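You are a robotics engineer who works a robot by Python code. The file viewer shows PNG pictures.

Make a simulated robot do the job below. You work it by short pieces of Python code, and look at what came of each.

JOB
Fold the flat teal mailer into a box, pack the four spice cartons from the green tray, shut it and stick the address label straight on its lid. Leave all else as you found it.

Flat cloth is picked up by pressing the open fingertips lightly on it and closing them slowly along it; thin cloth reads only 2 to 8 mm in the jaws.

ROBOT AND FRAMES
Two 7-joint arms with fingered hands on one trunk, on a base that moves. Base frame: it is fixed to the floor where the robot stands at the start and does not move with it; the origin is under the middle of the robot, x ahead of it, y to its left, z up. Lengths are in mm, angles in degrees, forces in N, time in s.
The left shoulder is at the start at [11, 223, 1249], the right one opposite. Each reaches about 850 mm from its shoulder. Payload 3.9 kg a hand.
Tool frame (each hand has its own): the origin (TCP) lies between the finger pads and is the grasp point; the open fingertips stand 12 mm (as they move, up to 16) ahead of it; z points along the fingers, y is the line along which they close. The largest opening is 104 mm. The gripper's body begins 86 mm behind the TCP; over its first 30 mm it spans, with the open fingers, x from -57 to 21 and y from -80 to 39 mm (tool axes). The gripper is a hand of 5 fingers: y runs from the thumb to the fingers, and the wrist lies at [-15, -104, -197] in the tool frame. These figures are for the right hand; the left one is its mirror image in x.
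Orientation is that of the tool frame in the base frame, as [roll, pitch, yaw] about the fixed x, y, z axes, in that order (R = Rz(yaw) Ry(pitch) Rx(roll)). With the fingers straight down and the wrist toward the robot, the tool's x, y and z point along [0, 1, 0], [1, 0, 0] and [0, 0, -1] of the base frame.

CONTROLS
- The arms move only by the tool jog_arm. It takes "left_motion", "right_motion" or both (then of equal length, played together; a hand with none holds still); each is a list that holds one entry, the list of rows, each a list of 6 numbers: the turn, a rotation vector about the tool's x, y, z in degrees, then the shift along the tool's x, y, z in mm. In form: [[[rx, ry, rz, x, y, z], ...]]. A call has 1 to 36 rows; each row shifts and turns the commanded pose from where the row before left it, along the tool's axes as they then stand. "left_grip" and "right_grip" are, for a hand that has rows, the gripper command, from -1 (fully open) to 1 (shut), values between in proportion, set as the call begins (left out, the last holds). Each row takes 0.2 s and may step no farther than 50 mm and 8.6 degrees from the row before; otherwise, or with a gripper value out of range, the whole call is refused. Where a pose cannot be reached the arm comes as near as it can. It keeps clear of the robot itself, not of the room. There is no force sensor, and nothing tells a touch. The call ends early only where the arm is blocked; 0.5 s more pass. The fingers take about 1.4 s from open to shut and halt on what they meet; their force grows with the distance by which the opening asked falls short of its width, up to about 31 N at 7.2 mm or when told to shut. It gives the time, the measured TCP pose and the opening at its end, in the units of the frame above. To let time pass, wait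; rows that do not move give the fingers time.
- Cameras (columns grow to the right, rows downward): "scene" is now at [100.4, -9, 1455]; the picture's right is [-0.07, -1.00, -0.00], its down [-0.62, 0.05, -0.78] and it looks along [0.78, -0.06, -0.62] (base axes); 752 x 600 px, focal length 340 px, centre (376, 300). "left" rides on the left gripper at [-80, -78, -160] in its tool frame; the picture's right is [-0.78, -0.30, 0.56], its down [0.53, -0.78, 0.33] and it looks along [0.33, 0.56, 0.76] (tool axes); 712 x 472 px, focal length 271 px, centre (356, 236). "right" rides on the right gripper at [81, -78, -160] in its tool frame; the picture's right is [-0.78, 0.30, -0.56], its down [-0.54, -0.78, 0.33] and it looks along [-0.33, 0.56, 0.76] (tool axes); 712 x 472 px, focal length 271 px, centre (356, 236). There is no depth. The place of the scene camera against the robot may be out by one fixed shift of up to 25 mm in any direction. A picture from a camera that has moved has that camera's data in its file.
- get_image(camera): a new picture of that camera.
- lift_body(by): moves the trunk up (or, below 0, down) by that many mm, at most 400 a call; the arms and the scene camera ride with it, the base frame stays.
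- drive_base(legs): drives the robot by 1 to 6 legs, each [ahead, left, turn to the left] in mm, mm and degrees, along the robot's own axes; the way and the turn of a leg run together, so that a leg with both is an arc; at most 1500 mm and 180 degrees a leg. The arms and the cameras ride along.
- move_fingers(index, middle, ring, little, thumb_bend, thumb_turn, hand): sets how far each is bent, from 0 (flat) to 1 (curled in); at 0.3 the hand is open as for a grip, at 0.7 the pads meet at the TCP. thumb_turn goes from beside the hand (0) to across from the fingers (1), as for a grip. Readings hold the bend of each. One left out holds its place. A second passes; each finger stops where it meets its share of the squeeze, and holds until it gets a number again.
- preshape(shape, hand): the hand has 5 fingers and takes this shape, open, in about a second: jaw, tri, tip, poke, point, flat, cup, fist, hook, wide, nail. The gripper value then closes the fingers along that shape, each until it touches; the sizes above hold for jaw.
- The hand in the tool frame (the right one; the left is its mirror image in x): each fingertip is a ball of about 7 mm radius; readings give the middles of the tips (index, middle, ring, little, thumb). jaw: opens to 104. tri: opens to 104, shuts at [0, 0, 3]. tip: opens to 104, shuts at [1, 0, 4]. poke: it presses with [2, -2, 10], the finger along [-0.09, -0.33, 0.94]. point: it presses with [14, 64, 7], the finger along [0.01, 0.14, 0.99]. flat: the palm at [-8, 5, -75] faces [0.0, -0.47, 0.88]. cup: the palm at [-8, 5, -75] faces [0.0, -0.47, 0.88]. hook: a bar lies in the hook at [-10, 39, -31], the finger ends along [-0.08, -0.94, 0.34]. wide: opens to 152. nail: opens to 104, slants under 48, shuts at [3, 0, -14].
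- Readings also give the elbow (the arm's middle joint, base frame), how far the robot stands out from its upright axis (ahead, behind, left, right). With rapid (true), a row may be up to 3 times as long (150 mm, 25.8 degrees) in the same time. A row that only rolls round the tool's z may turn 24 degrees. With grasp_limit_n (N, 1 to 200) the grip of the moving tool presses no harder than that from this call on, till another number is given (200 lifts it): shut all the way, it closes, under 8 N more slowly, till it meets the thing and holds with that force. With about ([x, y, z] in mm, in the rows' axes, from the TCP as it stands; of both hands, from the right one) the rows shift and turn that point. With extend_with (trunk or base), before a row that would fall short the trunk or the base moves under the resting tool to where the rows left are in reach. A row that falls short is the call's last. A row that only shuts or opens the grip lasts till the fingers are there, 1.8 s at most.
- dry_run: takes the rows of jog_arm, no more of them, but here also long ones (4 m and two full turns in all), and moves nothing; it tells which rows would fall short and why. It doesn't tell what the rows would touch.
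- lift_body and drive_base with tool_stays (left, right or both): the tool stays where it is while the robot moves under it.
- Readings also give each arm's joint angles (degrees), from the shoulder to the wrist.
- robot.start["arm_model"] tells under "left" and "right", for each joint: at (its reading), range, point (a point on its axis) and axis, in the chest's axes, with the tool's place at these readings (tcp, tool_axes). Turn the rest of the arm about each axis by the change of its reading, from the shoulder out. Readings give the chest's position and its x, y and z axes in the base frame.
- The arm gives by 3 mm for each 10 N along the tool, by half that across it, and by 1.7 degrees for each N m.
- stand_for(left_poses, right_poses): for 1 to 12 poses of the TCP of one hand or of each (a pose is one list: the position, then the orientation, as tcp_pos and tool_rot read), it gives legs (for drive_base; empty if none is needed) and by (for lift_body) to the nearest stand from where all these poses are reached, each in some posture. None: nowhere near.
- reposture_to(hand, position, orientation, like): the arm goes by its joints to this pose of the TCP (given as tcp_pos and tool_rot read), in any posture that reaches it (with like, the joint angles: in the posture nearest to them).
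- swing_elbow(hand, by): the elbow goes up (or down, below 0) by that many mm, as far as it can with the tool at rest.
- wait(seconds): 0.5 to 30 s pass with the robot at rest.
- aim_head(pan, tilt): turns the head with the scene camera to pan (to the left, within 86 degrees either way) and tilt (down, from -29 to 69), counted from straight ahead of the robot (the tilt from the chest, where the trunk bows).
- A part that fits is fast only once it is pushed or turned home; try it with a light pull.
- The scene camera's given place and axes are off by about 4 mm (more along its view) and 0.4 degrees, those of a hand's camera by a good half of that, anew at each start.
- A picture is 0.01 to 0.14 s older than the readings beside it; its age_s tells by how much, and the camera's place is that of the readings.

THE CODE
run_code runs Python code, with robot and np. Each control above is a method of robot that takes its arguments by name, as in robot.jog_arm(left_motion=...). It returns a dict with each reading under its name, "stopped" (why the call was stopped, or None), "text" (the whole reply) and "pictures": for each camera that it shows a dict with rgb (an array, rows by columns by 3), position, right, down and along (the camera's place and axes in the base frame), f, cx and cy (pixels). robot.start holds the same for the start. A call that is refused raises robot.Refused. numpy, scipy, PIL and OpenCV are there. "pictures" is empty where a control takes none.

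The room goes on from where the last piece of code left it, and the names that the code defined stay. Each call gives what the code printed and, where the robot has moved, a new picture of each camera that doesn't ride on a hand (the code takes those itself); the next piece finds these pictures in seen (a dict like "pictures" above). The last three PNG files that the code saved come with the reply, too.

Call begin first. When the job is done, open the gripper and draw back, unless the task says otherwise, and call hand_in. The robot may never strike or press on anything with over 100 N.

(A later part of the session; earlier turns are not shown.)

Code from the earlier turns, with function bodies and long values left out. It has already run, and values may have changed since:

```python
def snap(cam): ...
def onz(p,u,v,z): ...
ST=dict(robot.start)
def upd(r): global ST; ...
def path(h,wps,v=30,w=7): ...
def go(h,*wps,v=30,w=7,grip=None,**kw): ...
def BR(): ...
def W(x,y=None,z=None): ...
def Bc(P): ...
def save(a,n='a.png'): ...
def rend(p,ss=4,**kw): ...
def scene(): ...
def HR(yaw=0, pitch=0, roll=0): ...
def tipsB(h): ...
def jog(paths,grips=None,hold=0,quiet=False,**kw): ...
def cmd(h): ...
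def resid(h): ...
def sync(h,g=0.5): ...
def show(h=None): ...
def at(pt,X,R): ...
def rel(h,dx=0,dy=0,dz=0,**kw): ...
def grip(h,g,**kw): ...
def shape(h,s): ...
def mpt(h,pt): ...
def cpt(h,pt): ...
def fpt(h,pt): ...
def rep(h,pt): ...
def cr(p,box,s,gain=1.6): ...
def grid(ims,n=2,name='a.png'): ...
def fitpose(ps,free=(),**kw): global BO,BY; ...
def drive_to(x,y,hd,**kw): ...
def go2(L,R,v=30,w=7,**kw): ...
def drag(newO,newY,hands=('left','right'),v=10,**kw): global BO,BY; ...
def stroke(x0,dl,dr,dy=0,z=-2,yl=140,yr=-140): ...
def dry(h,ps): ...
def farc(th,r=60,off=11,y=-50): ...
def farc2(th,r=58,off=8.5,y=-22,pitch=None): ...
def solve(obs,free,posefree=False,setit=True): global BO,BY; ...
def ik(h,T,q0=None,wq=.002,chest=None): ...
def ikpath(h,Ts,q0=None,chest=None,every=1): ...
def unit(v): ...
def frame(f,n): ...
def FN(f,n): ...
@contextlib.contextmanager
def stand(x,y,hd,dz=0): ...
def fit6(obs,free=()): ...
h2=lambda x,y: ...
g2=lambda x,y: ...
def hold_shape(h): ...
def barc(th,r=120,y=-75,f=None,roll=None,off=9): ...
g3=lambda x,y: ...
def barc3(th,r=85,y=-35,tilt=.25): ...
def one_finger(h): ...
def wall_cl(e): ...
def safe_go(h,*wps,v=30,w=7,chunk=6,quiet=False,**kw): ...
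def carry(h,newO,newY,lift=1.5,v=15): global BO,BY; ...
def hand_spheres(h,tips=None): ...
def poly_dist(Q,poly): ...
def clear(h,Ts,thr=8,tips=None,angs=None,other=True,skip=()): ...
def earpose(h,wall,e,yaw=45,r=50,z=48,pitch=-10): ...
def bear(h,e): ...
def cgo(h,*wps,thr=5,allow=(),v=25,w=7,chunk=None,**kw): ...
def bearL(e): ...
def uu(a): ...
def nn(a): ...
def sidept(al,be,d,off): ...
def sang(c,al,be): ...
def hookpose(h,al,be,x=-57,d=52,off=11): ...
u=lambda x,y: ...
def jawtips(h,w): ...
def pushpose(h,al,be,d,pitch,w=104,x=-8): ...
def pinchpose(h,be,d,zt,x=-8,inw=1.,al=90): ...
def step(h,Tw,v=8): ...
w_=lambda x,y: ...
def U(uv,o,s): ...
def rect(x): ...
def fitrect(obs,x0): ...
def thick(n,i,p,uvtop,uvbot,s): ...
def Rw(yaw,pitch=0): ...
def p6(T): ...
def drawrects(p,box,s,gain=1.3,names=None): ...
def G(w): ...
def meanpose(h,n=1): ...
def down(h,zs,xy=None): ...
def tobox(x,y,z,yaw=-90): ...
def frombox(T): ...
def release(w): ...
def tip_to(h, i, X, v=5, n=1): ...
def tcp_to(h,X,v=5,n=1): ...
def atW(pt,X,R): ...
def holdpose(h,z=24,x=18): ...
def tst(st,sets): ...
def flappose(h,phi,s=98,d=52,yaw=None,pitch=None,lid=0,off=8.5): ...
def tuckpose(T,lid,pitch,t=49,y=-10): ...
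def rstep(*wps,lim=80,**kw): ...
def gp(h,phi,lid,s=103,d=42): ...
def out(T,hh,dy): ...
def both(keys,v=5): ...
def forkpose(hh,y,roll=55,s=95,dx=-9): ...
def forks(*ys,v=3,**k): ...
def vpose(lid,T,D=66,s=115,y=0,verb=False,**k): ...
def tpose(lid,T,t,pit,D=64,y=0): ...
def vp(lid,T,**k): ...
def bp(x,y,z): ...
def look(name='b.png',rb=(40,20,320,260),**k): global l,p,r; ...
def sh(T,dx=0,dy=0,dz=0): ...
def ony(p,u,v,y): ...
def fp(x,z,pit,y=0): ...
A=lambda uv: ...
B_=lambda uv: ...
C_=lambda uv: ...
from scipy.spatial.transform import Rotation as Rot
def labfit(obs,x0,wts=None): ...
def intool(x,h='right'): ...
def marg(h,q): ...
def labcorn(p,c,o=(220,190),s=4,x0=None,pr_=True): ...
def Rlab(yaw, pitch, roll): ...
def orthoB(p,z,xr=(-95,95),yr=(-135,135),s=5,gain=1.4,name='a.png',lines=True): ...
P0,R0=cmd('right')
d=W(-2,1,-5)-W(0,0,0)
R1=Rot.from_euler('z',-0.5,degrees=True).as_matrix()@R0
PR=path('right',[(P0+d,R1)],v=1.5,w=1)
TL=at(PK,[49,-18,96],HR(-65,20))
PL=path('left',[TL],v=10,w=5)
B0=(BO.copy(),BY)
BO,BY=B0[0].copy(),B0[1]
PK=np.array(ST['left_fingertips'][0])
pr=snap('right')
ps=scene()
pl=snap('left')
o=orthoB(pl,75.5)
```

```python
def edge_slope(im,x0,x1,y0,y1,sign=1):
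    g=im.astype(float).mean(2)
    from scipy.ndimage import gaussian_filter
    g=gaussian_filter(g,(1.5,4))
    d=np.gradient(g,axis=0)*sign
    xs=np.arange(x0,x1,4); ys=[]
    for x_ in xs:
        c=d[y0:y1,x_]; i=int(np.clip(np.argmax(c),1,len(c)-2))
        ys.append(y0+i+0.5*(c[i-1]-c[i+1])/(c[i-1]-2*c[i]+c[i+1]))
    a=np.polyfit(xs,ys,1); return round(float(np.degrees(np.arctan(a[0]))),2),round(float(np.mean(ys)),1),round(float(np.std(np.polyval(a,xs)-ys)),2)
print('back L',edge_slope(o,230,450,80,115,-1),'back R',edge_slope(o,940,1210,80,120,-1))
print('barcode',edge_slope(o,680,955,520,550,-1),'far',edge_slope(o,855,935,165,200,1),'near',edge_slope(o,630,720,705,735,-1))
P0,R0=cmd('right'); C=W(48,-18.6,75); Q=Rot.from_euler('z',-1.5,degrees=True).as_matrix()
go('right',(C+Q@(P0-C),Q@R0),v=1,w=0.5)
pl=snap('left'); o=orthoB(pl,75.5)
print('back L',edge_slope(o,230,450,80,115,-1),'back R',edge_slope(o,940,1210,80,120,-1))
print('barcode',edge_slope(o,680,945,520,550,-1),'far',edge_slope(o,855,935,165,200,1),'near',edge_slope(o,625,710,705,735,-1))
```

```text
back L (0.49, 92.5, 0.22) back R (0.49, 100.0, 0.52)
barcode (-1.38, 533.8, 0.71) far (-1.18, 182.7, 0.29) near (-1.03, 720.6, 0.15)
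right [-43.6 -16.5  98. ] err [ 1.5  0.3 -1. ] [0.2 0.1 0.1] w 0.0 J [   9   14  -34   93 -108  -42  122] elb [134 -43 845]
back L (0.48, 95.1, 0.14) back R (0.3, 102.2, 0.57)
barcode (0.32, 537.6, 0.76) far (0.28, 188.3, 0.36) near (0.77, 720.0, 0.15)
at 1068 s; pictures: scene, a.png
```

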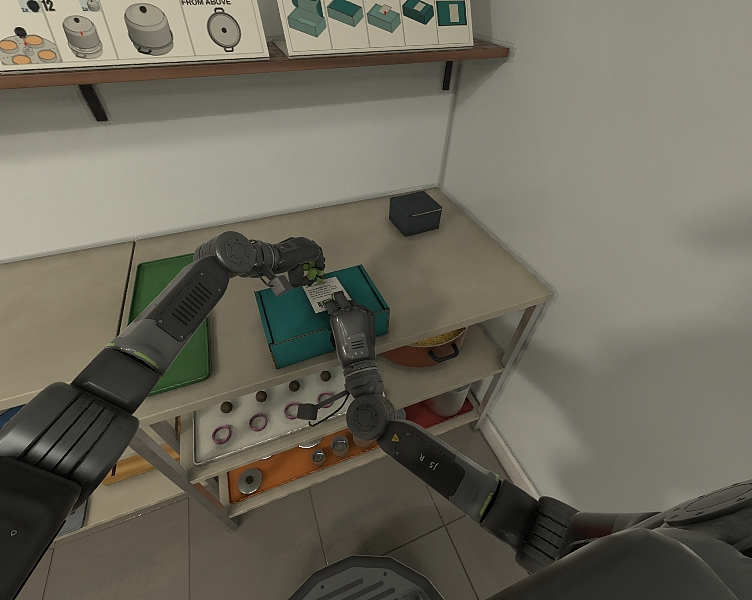

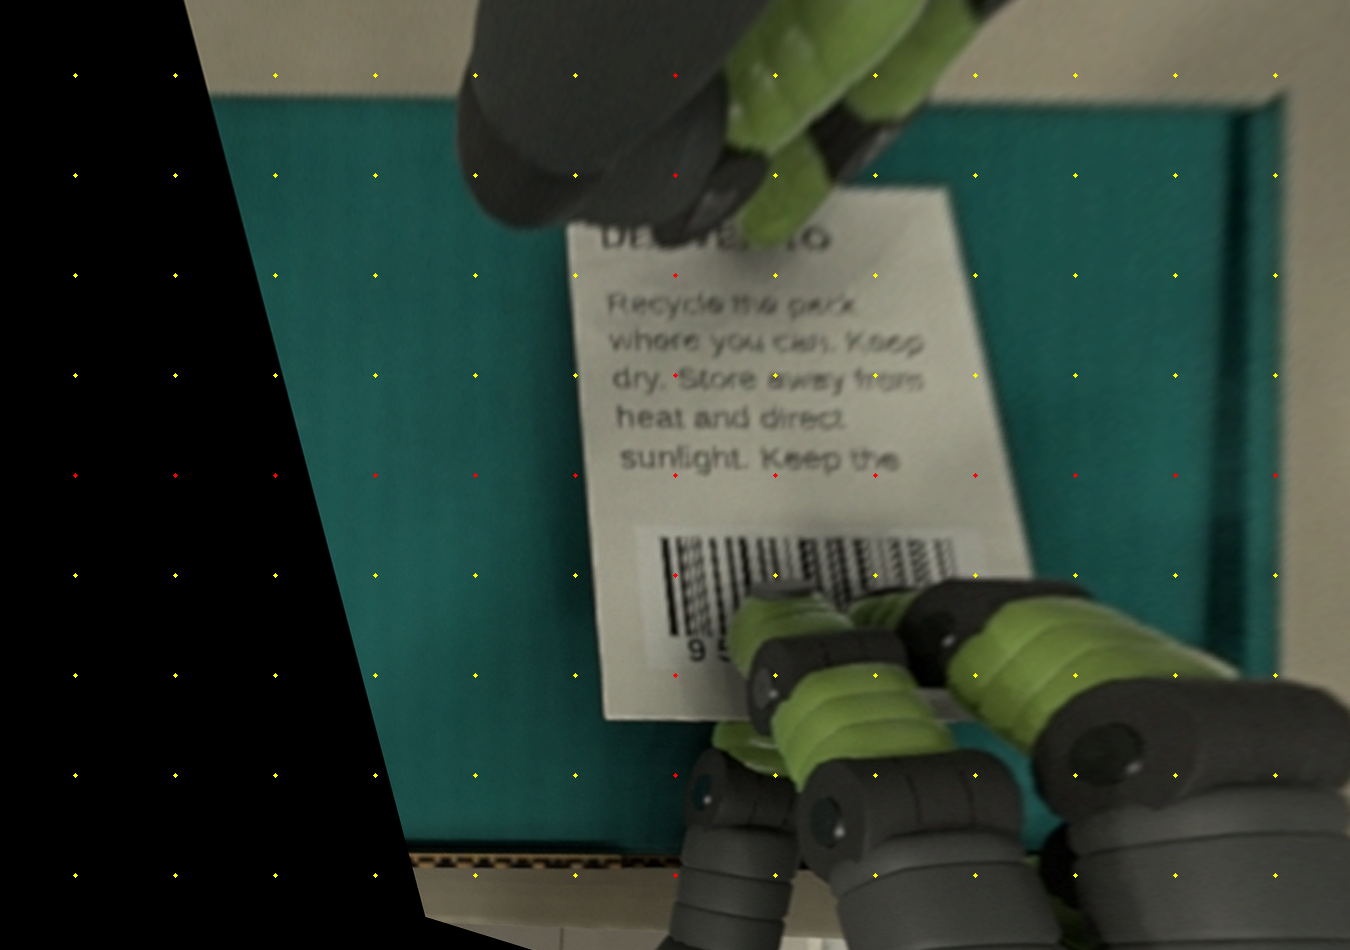

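```python
rel('left',dz=-2.5,v=1.5)
print(tipsB('left')[0],np.array(ST['left_fingertips'][0]))
def chk(name='a.png'):
    global pl,o
    pl=snap('left'); o=orthoB(pl,75.5,name=name)
    print('back',edge_slope(o,230,450,80,115,-1),edge_slope(o,940,1210,80,120,-1),'barcode',edge_slope(o,680,930,520,560,-1),'far',edge_slope(o,860,935,165,205,1))
chk(None)
upd(robot.move_fingers(hand='right',index=0.58,middle=0.58))
print(np.array(ST['right_fingertips']),tipsB('right')[[0,1,4]])
chk()
pr=snap('right'); save(cr(pr,(200,200,430,360),7,gain=2.0),'b.png')
```

```text
left [ 50.2 -18.7  86.7] err [ 1.9 -1.9  4. ] [-0.3 -0.3  0.4] w 0.0 J [ 66  -2 -55  44  79 -42 -39] elb [ 446  408 1025]
[ 48.5 -20.9  83.6] [-2.5  0.1  3.3]
back (0.38, 81.1, 0.13) (0.23, 87.5, 0.56) barcode (0.45, 528.7, 0.56) far (0.43, 175.9, 0.35)
[[  9.6   9.7   3.3]
 [ -8.   13.    3.4]
 [-24.9  -4.1 -66.1]
 [-35.9  -5.6 -69.8]
 [  0.1  -9.2   3.2]] [[-37.4  -8.2 107.4]
 [-38.  -26.1 108.8]
 [-42.8 -15.3  88.3]]
back (0.61, 85.7, 0.14) (0.37, 93.8, 0.56) barcode (3.71, 540.5, 7.52) far (0.68, 182.2, 0.24)
at 1070 s; pictures: scene, a.png, b.png
```

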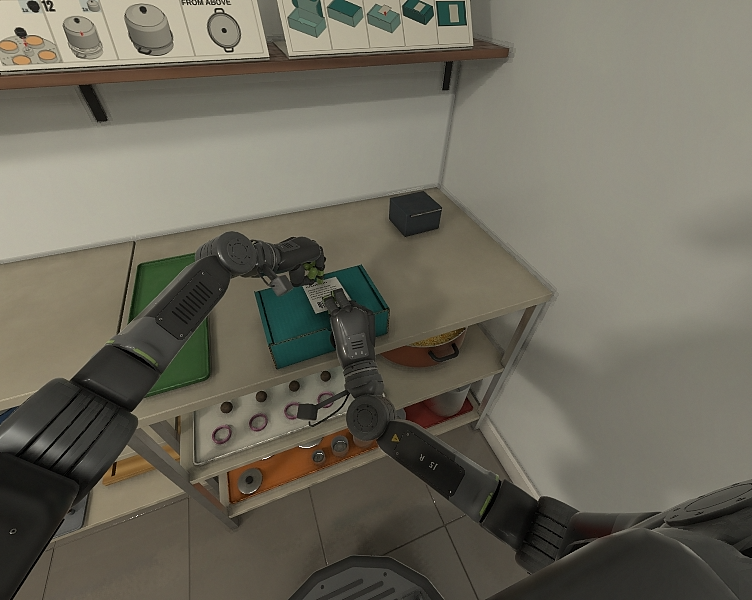

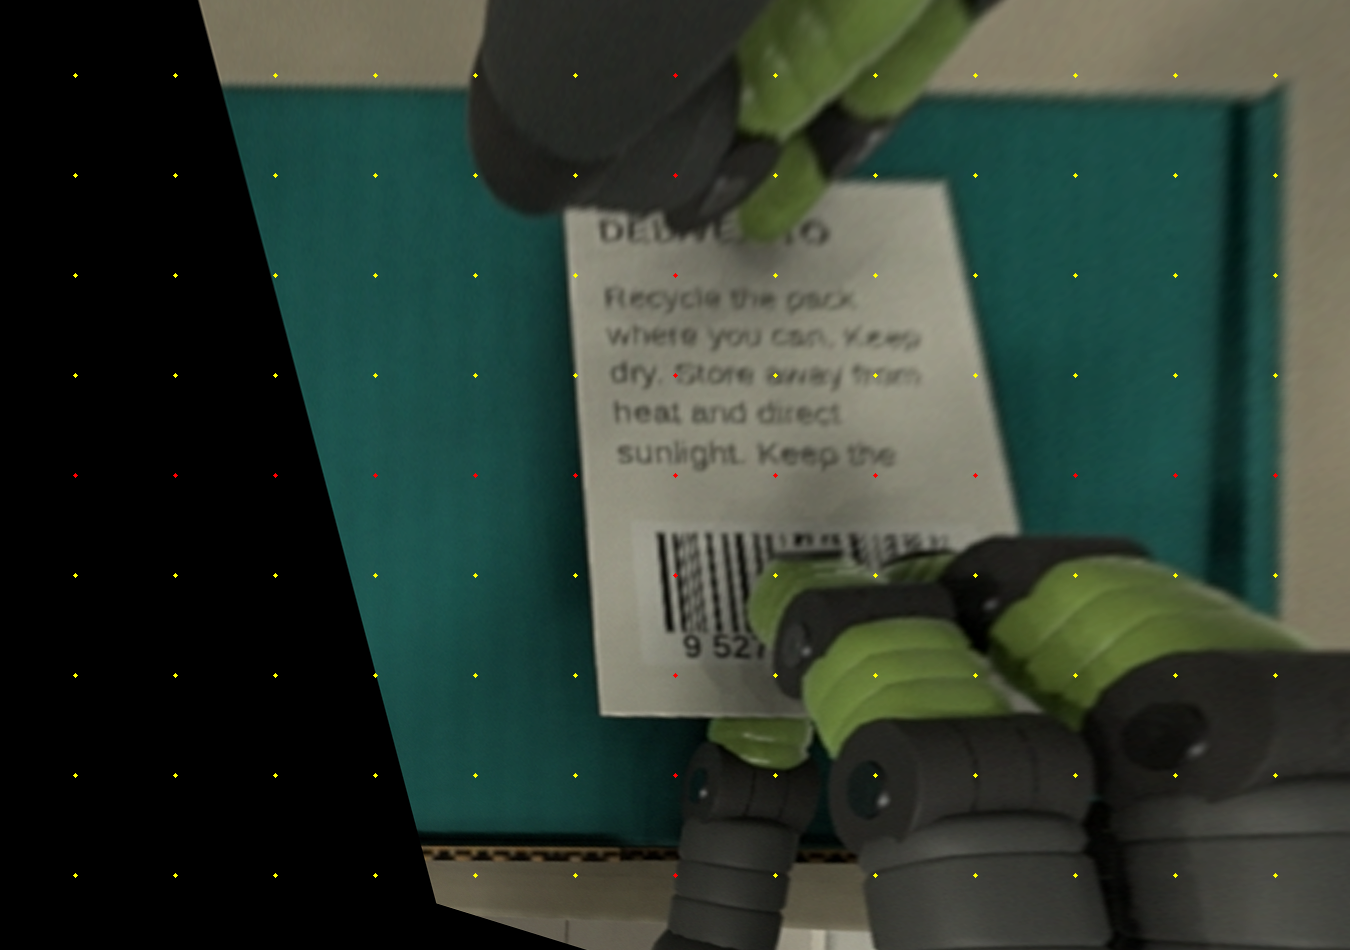

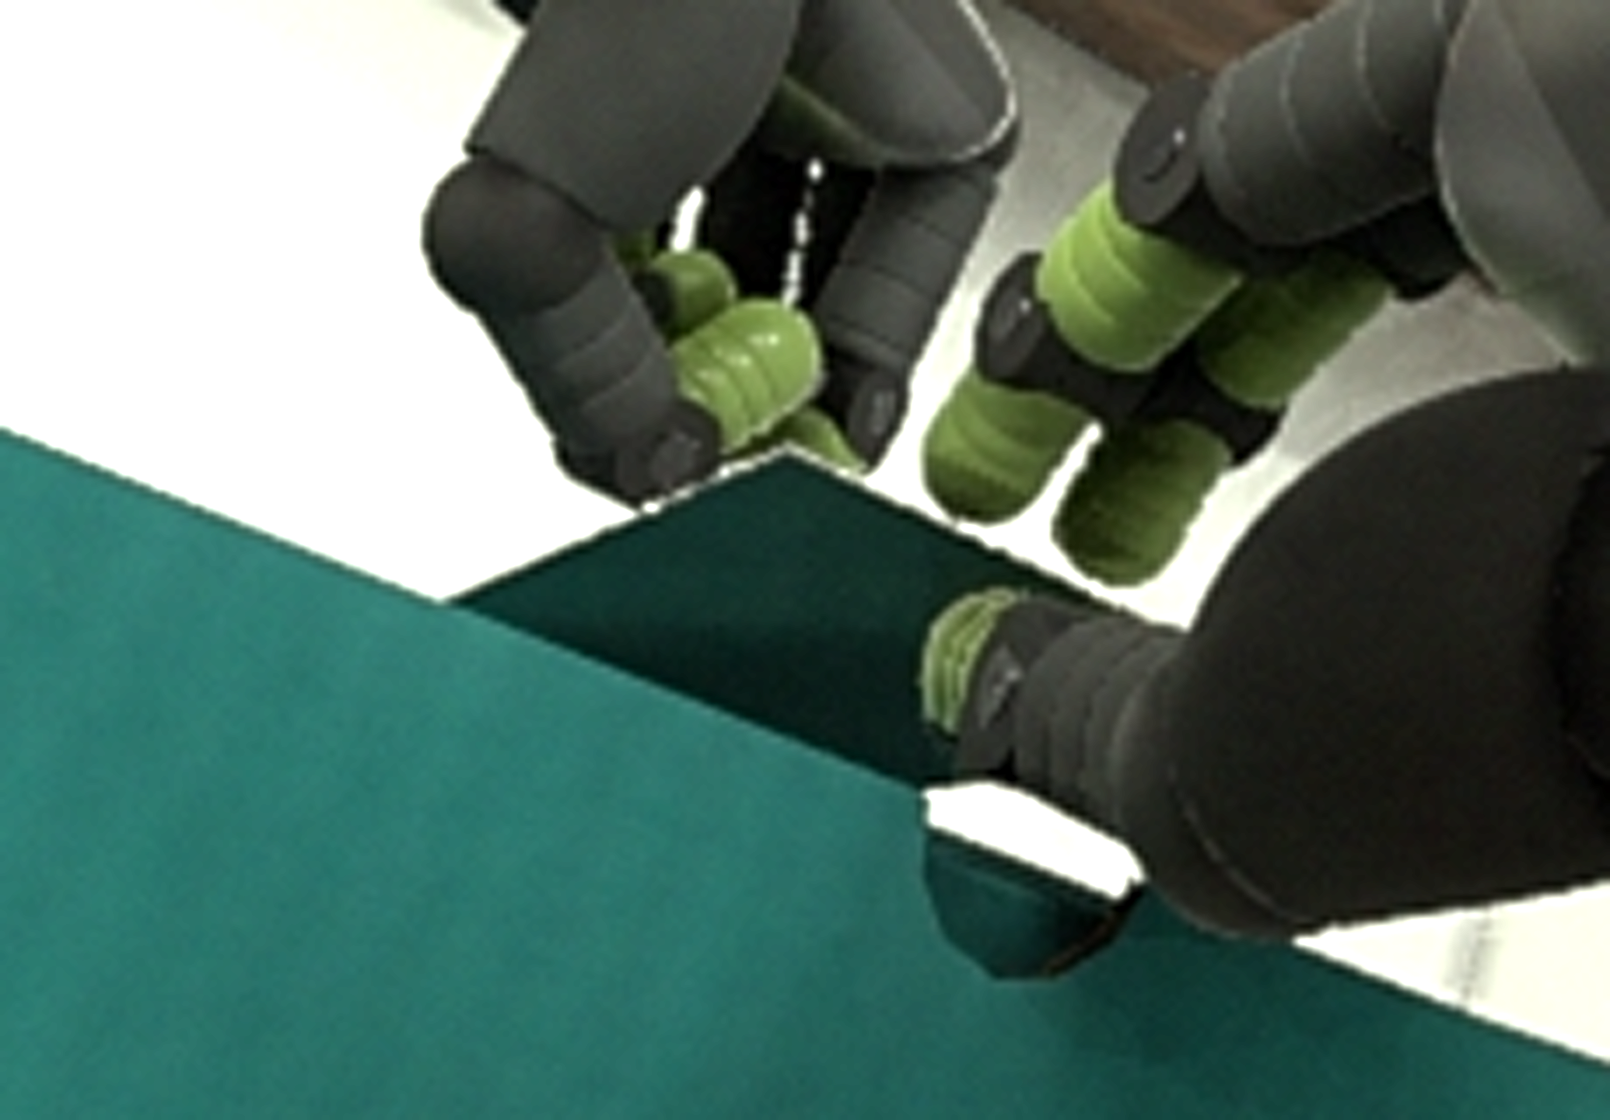

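```python
P0,R0=cmd('right')
go('right',(P0+W(-10,0,1)-W(0,0,0),R0),v=2,w=1)
print(tipsB('right')[[0,1,4]])
chk()
pr=snap('right'); save(cr(pr,(200,200,430,360),7,gain=2.0),'b.png')
```

```text
right [-54.2 -15.5  99.2] err [ 0.9  1.2 -0.8] [0.2 0.2 0. ] w 15.7 J [   8   15  -34   96 -108  -42  122] elb [127 -45 845]
[[-45.   -5.4 118.3]
 [-46.6 -24.5 118.6]
 [-53.3 -14.5  89.6]]
back (0.54, 87.8, 0.09) (0.46, 96.4, 0.53) barcode (-0.11, 552.7, 0.81) far (0.08, 199.7, 0.32)
at 1072 s; pictures: scene, a.png, b.png
```

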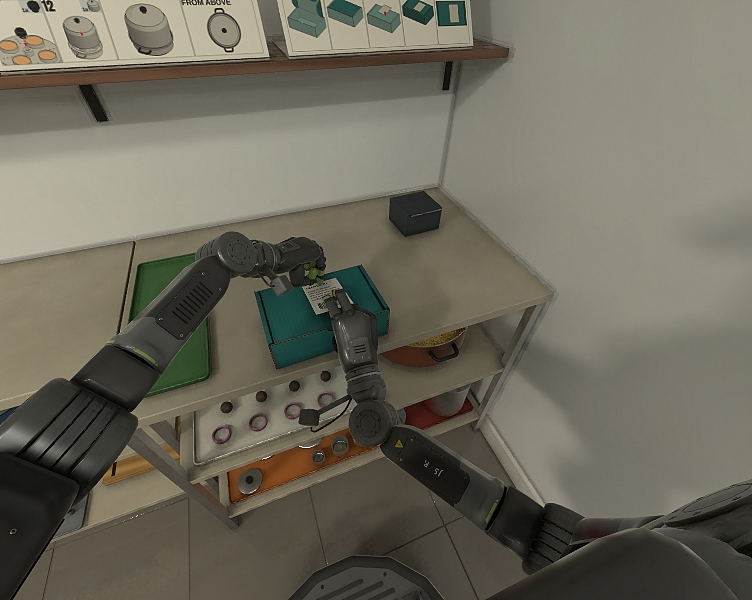

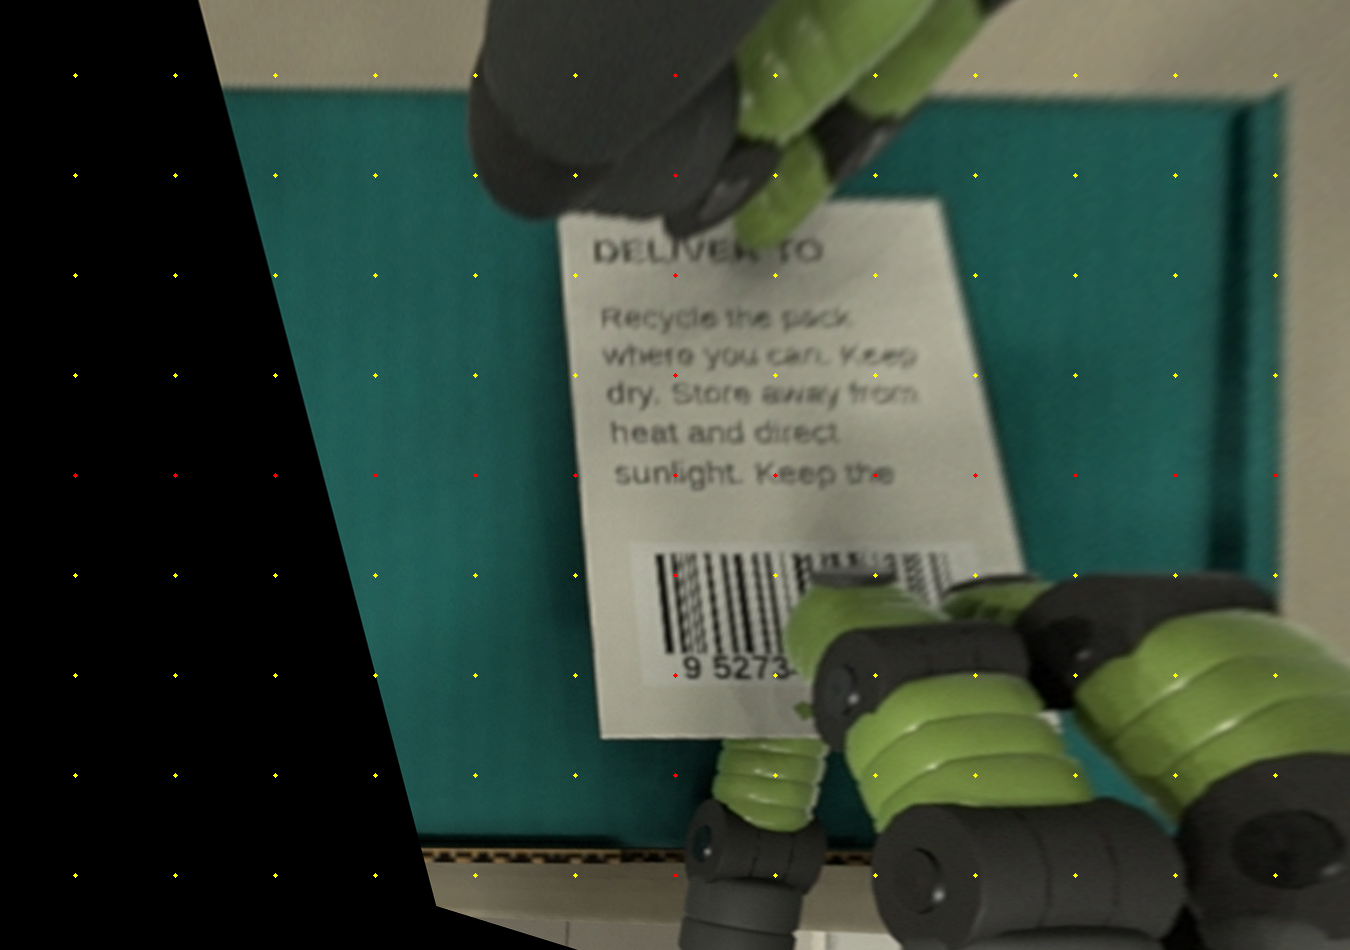

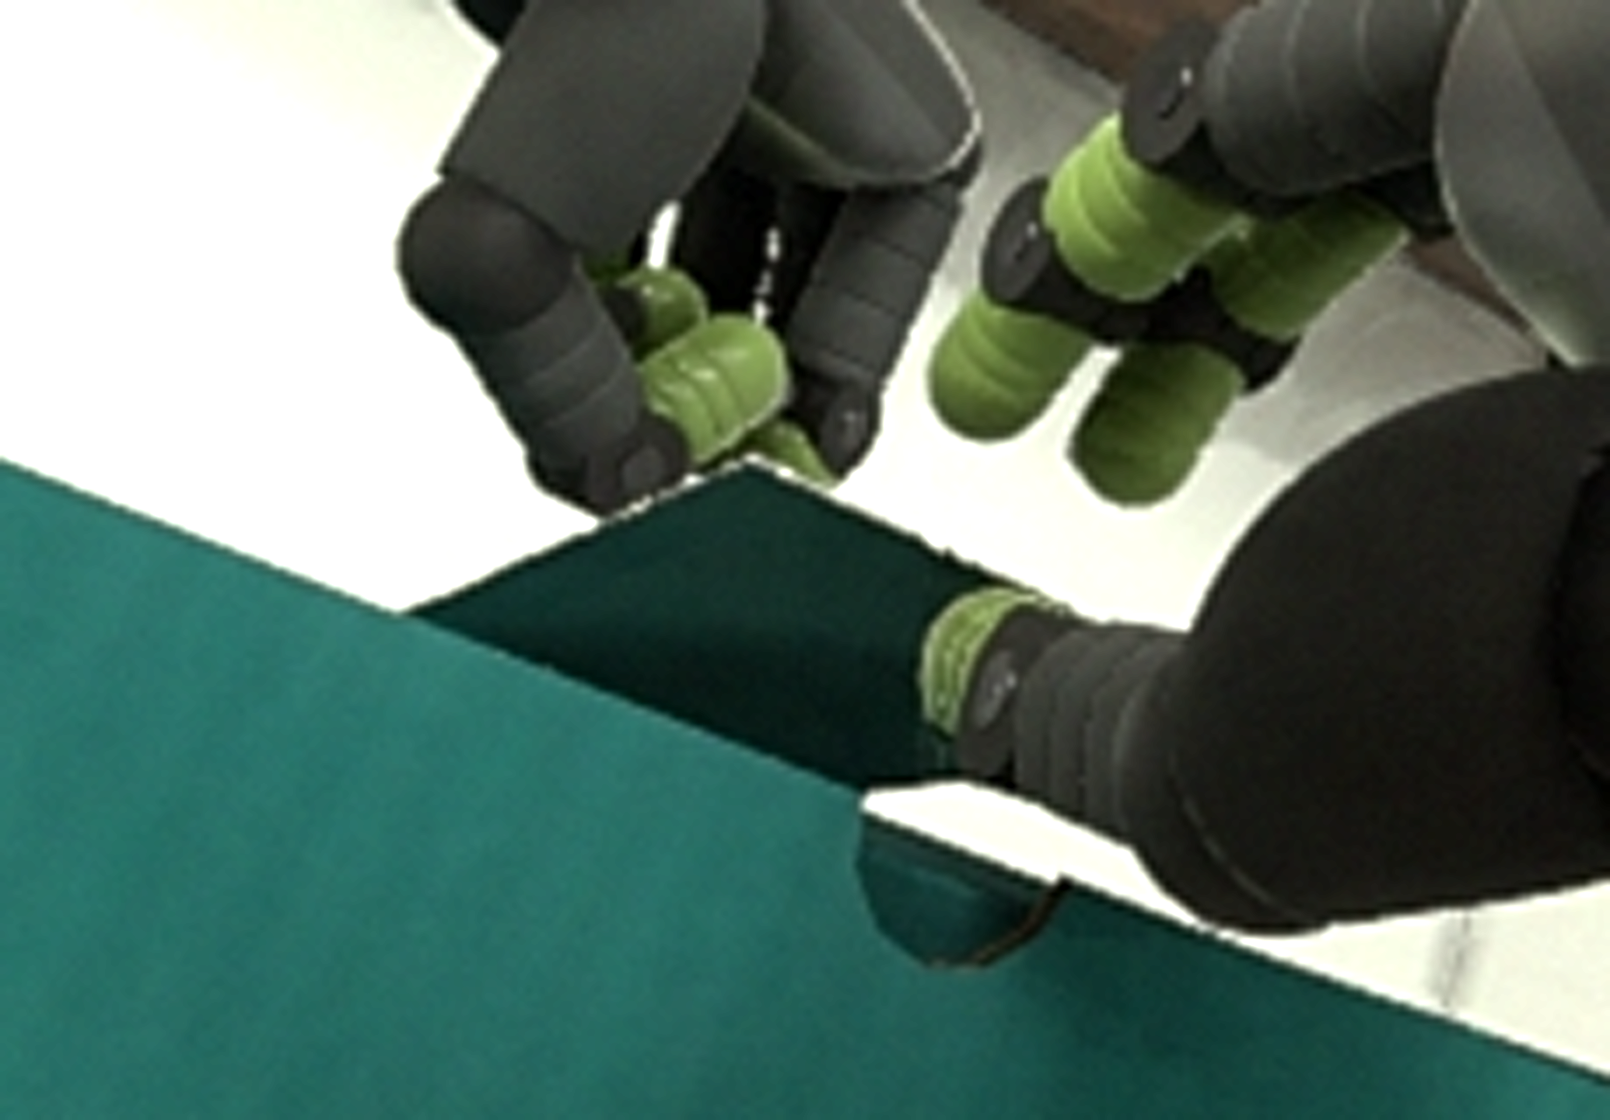

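```python
print(Bc(cmd('left')[0]),tipsB('left')[0])
RL=HR(-65,20)
go('left',at(PK,[47.5,-19,89],RL),v=3)
go('left',at(PK,[41,-17.5,91],RL),v=3)
go('left',at(PK,[41,-17.5,85],RL),v=2)
print(tipsB('left')[0],np.array(ST['left_fingertips'][0]))
go('left',at(PK,[41,-17.5,80.5],RL),v=1.5)
print(tipsB('left')[0],np.array(ST['left_fingertips'][0]))
chk()
```

```text
[ 48.3 -16.8  82.7] [ 46.5 -19.6  84.8]
left [ 49.6 -17.6  88.5] err [ 1.3 -0.7 -2.7] [-0.  -0.   0.3] w 0.0 J [ 66  -1 -55  44  78 -43 -38] elb [ 450  412 1025]
left [ 43.2 -16.6  91.8] err [ 1.4 -1.2 -1.4] [-0.  -0.   0.3] w 0.0 J [ 66   0 -56  48  77 -43 -35] elb [ 448  418 1021]
left [ 44.1 -14.6  87.3] err [2.4 0.7 0.1] [-0.  -0.1  0.4] w 0.0 J [ 65   0 -56  47  77 -42 -36] elb [ 445  418 1018]
[ 42.7 -15.1  84.4] [-1.5 -1.1  2.7]
left [ 43.8 -14.3  86.8] err [2.  1.  4.1] [-0.3 -0.1  0.4] w 0.0 J [ 65   0 -56  47  77 -42 -37] elb [ 444  416 1018]
[ 42.4 -14.9  83.9] [-1.5 -1.1  2.7]
back (0.52, 94.0, 0.15) (0.45, 102.3, 0.6) barcode (-3.67, 557.7, 12.31) far (28.56, 190.0, 9.37)
at 1076 s; pictures: scene, a.png
```

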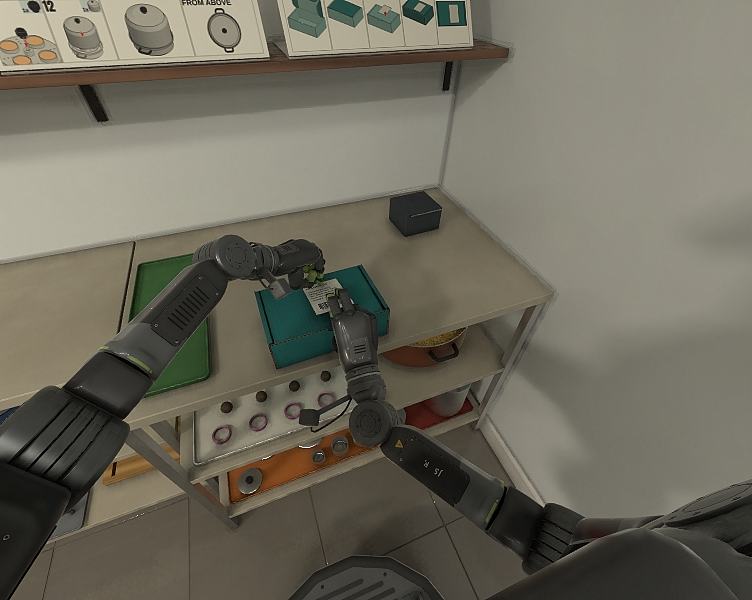

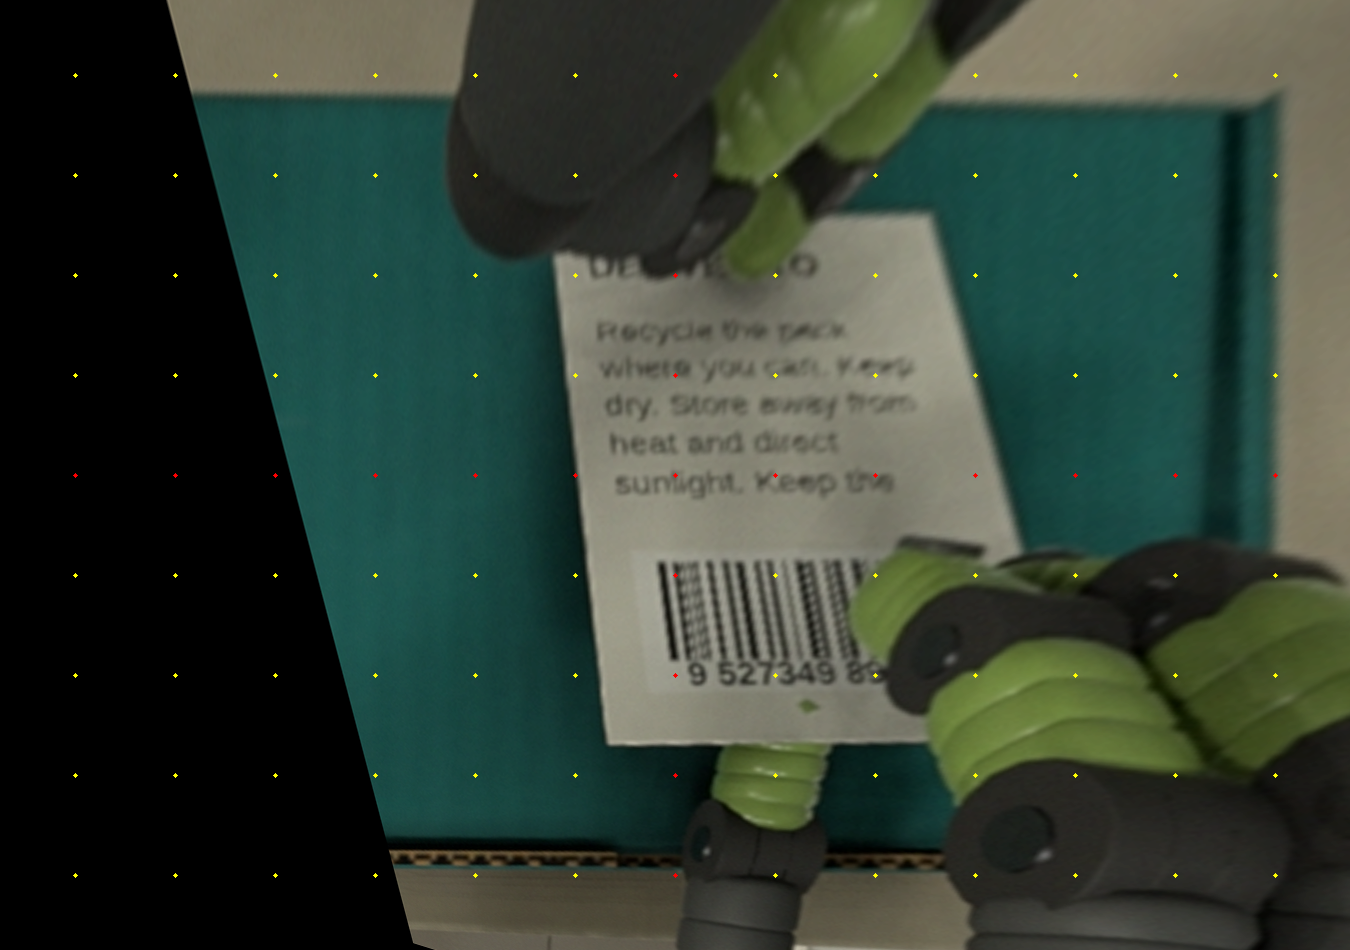

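```python
def find_edges(o):
    g=o.astype(float); m=(g[...,0]>110)&(g[...,0]-g[...,2]<45)&(g[...,1]-g[...,0]<14)
    col=m[:,890]; i=np.nonzero(col[120:400])[0][0]+120
    col=m[:,660]; j=np.nonzero(col[600:800])[0][-1]+600
    return i,j
def chk(name='a.png'):
    global pl,o
    pl=snap('left'); o=orthoB(pl,75.5,name=name)
    i,j=find_edges(o)
    bl,br=edge_slope(o,250,430,70,125,-1),edge_slope(o,1020,1200,70,125,-1)
    print('back',np.round(np.degrees(np.arctan((br[1]-bl[1])/770)),2),'far',edge_slope(o,865,925,i-12,i+12,1),'near',edge_slope(o,630,700,j-12,j+12,-1),edge_slope(o,630,900,j-15,j+15,-1),'far gap mm',round((i-(bl[1]+(br[1]-bl[1])*0.71))/5,1))
chk(None)
go('left',at(PK,[41,-17.5,90],RL),v=3)
P0,R0=cmd('right')
go('right',(P0+W(5,1.8,0)-W(0,0,0),R0),v=1.5,w=1)
chk()
```

```text
back 0.62 far (-0.87, 214.1, 0.39) near (-0.62, 744.7, 0.2) (-0.43, 744.5, 2.14) far gap mm 23.6
left [ 41.9 -14.   90.9] err [ 0.1  1.4 -1.3] [-0.  -0.   0.2] w 0.0 J [ 66   1 -58  48  78 -42 -35] elb [ 447  422 1024]
right [-51.8 -11.3 100.1] err [-1.7  3.7  0.1] [0.3 0.2 0.1] w 16.6 J [   8   14  -34   95 -108  -42  121] elb [131 -43 845]
back 0.64 far (1.4, 215.3, 0.34) near (0.85, 734.0, 0.13) (0.69, 734.9, 0.4) far gap mm 23.1
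at 1079 s; pictures: scene, a.png
```

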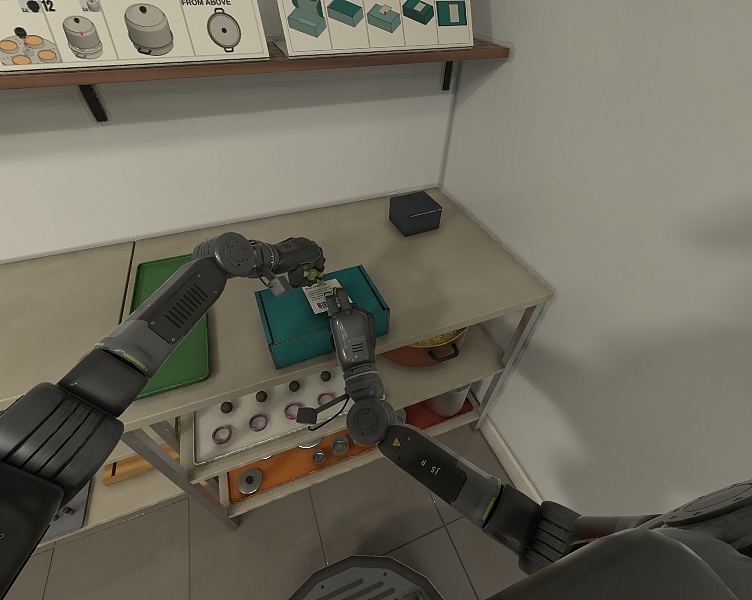

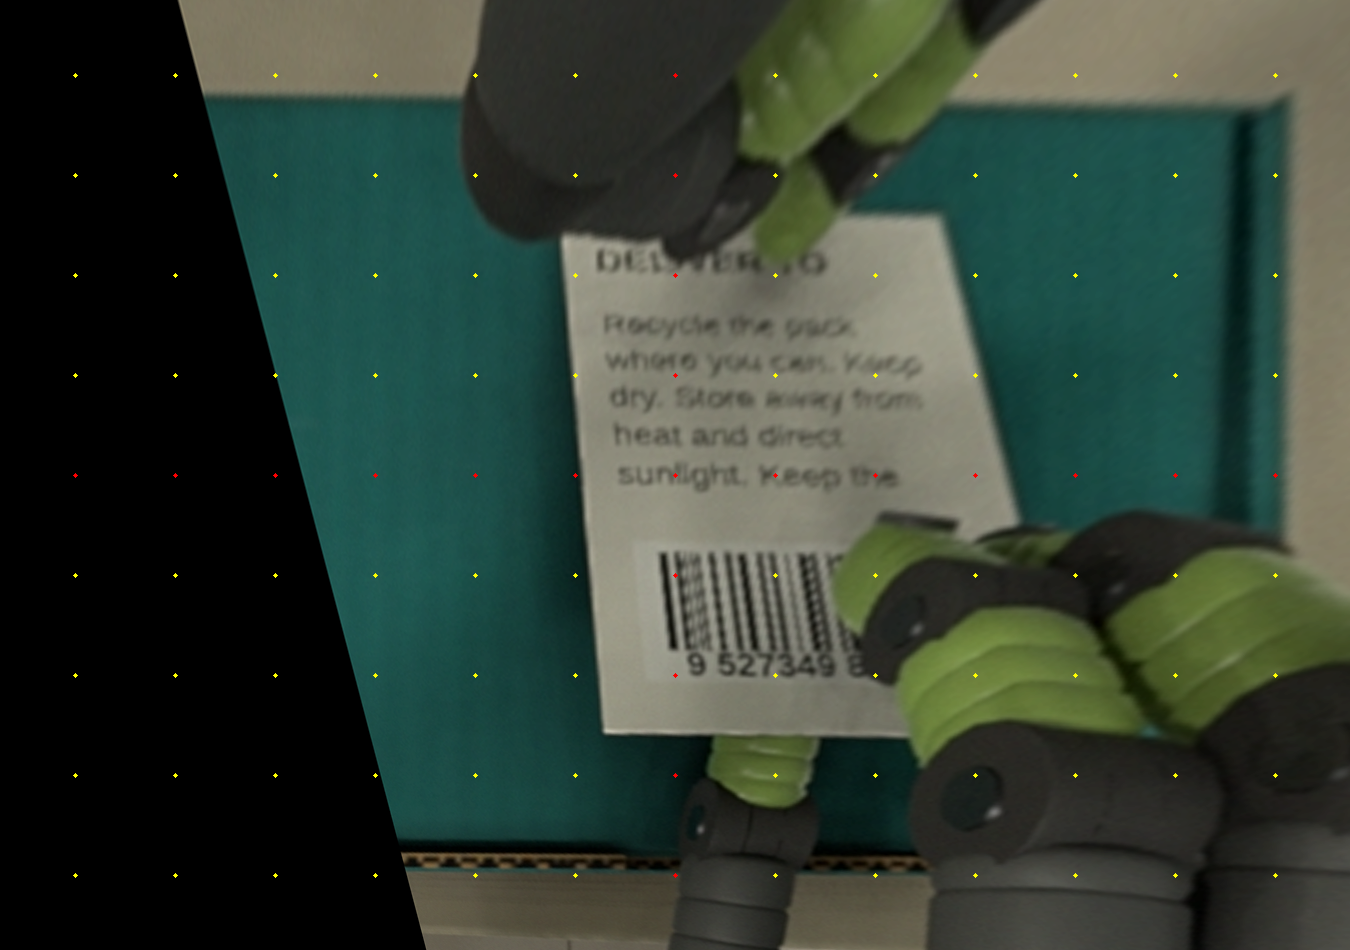

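```python
upd(robot.move_fingers(hand='right',index=0.69,middle=0.69))
upd(robot.wait(seconds=1.0))
print(np.array(ST['right_fingertips']),ST['right_bend'])
chk()
pr=snap('right'); save(cr(pr,(200,200,430,360),7,gain=2.0),'b.png')
```

```text
[[  7.6  11.7   4.1]
 [-12.   10.7   4.1]
 [-24.9  -4.1 -66.1]
 [-35.9  -5.6 -69.8]
 [ -0.1  -6.6   3.2]] [0.67, 0.67, 1.0, 1.0, 0.71, 1.0]
back 0.63 far (0.59, 215.4, 0.37) near (0.68, 733.3, 0.15) (0.71, 734.5, 5.14) far gap mm 23.3
at 1081 s; pictures: scene, a.png, b.png
```

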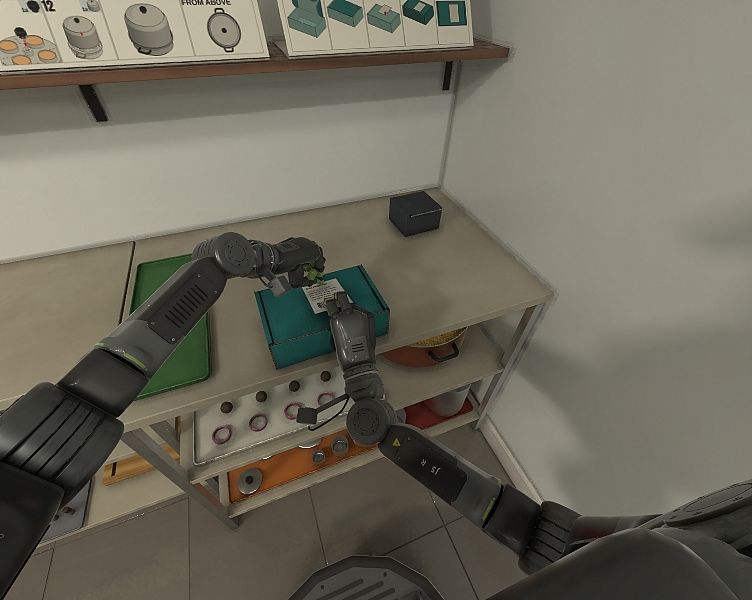

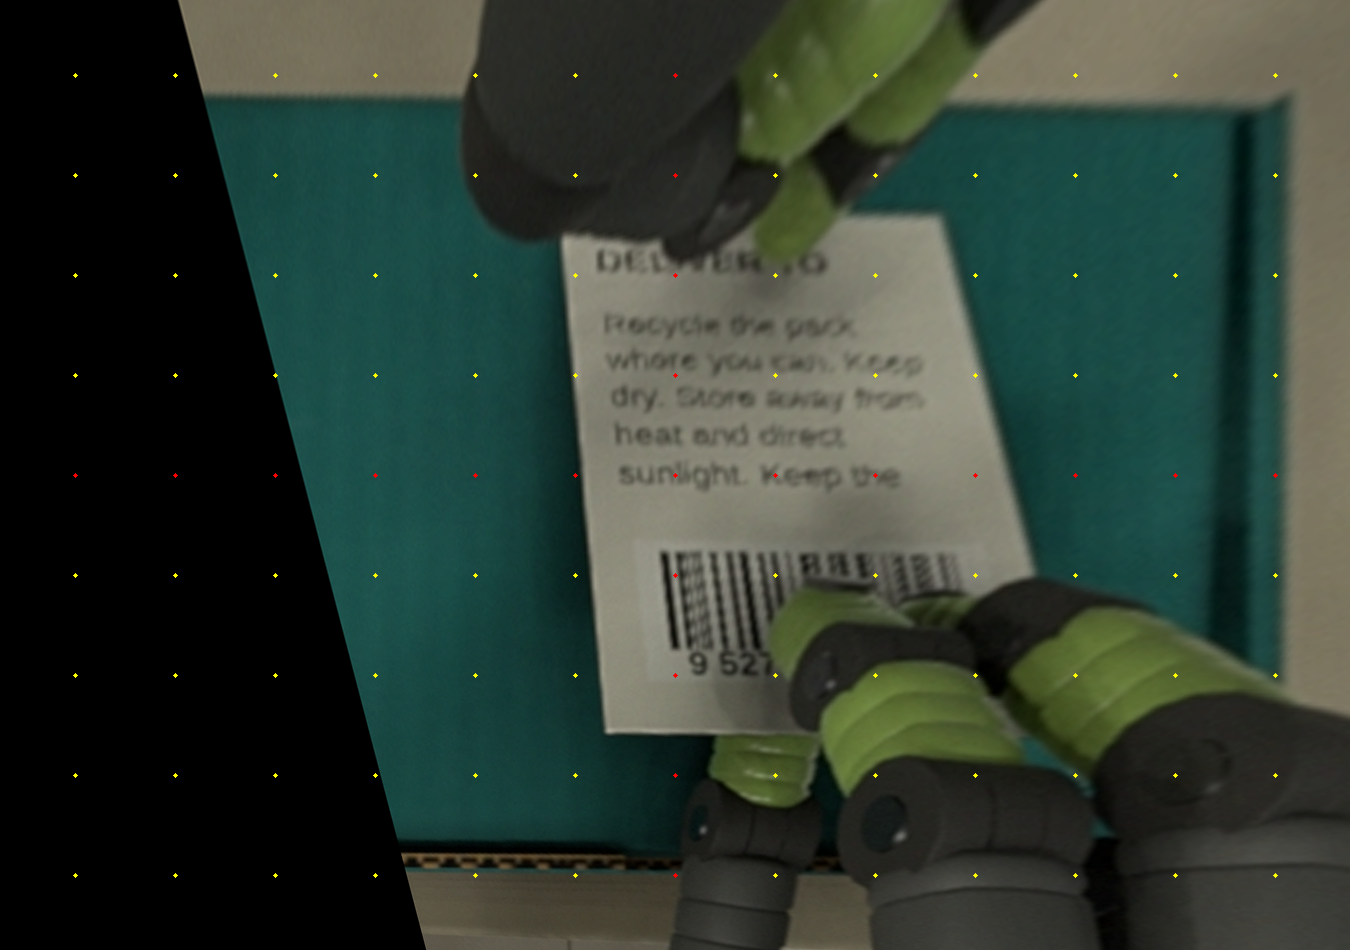

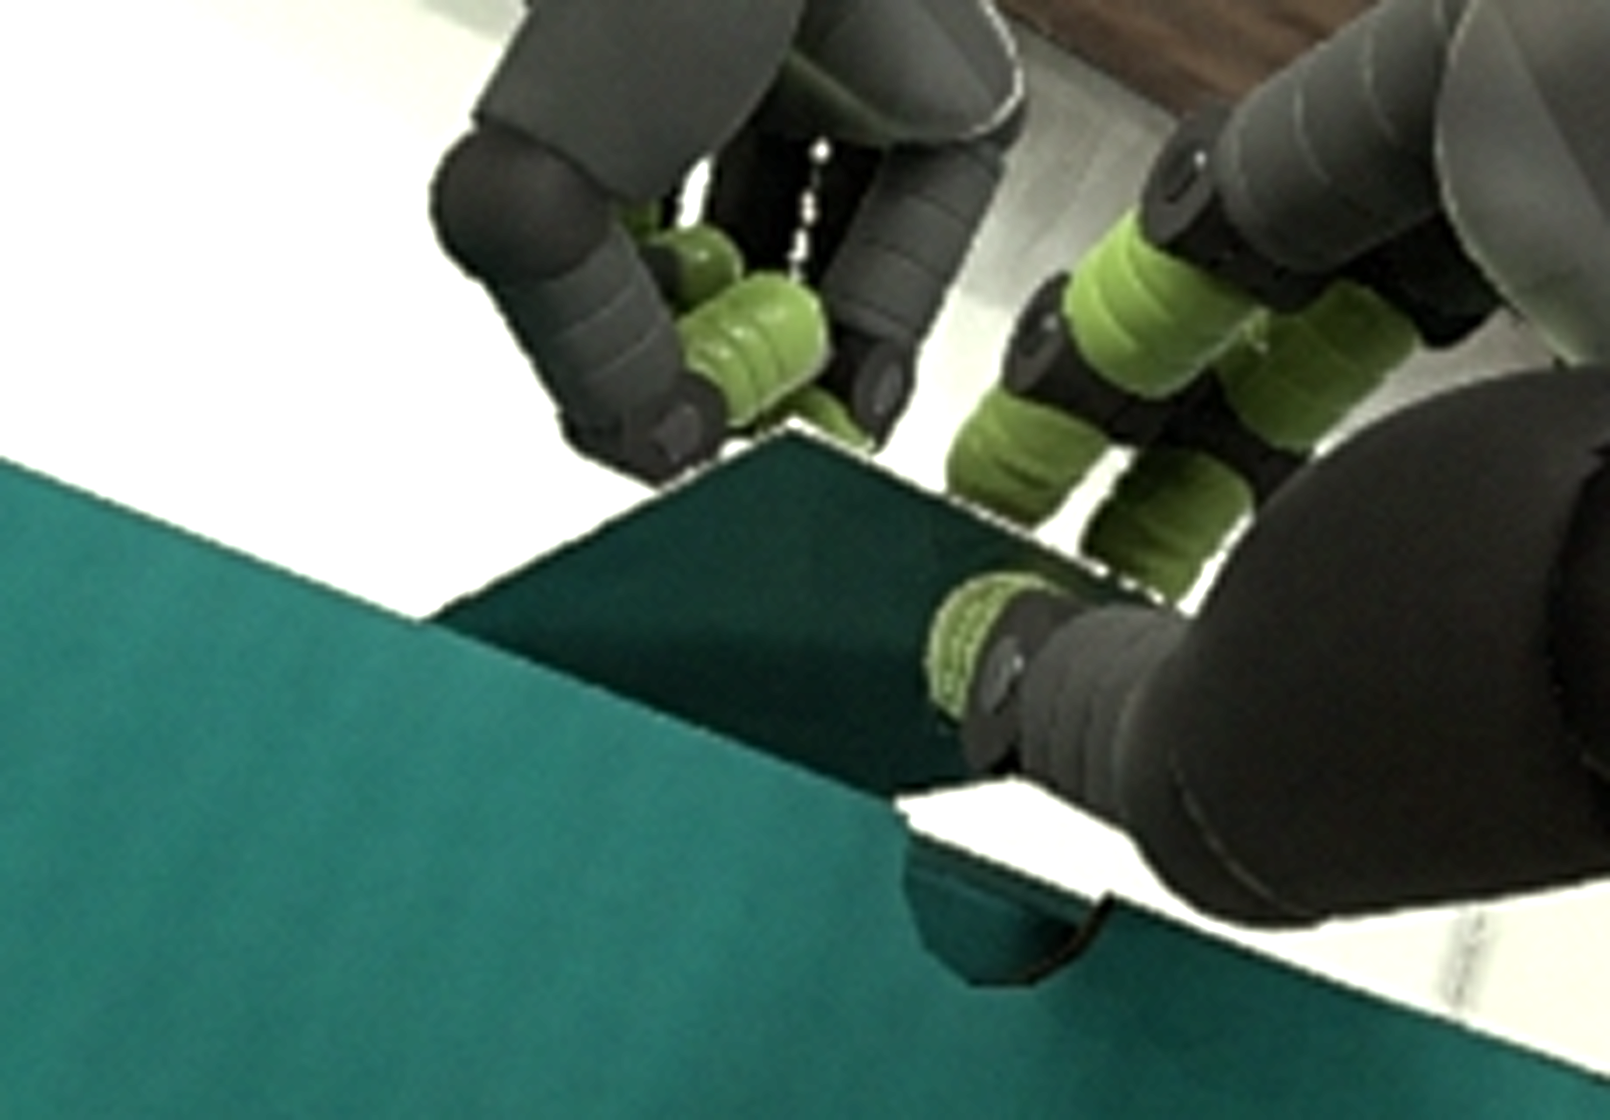

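```python
go('left',at(PK,[46,-17.5,96],RL),v=4)
upd(robot.move_fingers(hand='right',index=0.73,middle=0.73))
upd(robot.wait(seconds=0.8))
print(np.array(ST['right_fingertips']),ST['right_bend'])
chk(None)
P0,R0=cmd('right')
go('right',(P0+W(8.5,-1,-1)-W(0,0,0),R0),v=1.5,w=1)
chk()
```

```text
left [ 47.1 -14.7  98.6] err [0.4 0.6 0.4] [-0.  -0.   0.3] w 0.0 J [ 67   0 -57  47  79 -42 -36] elb [ 447  418 1029]
[[  4.9   4.7   3.7]
 [-10.9   2.2   0.8]
 [-24.9  -4.1 -66.1]
 [-35.9  -5.6 -69.8]
 [ -0.2  -8.9   3.1]] [0.71, 0.72, 1.0, 1.0, 0.7, 1.0]
back 0.71 far (19.77, 207.3, 0.42) near (8.16, 742.7, 0.17) (-0.51, 742.5, 7.22) far gap mm 21.2
right [-40.2 -14.5  97.5] err [ 1.4  1.5 -1.5] [0.3 0.2 0.1] w 0.1 J [  10   14  -34   93 -108  -42  122] elb [134 -44 845]
back 0.72 far (17.0, 156.6, 1.88) near (9.48, 690.4, 0.2) (-2.41, 688.0, 8.78) far gap mm 10.6
at 1085 s; pictures: scene, a.png
```

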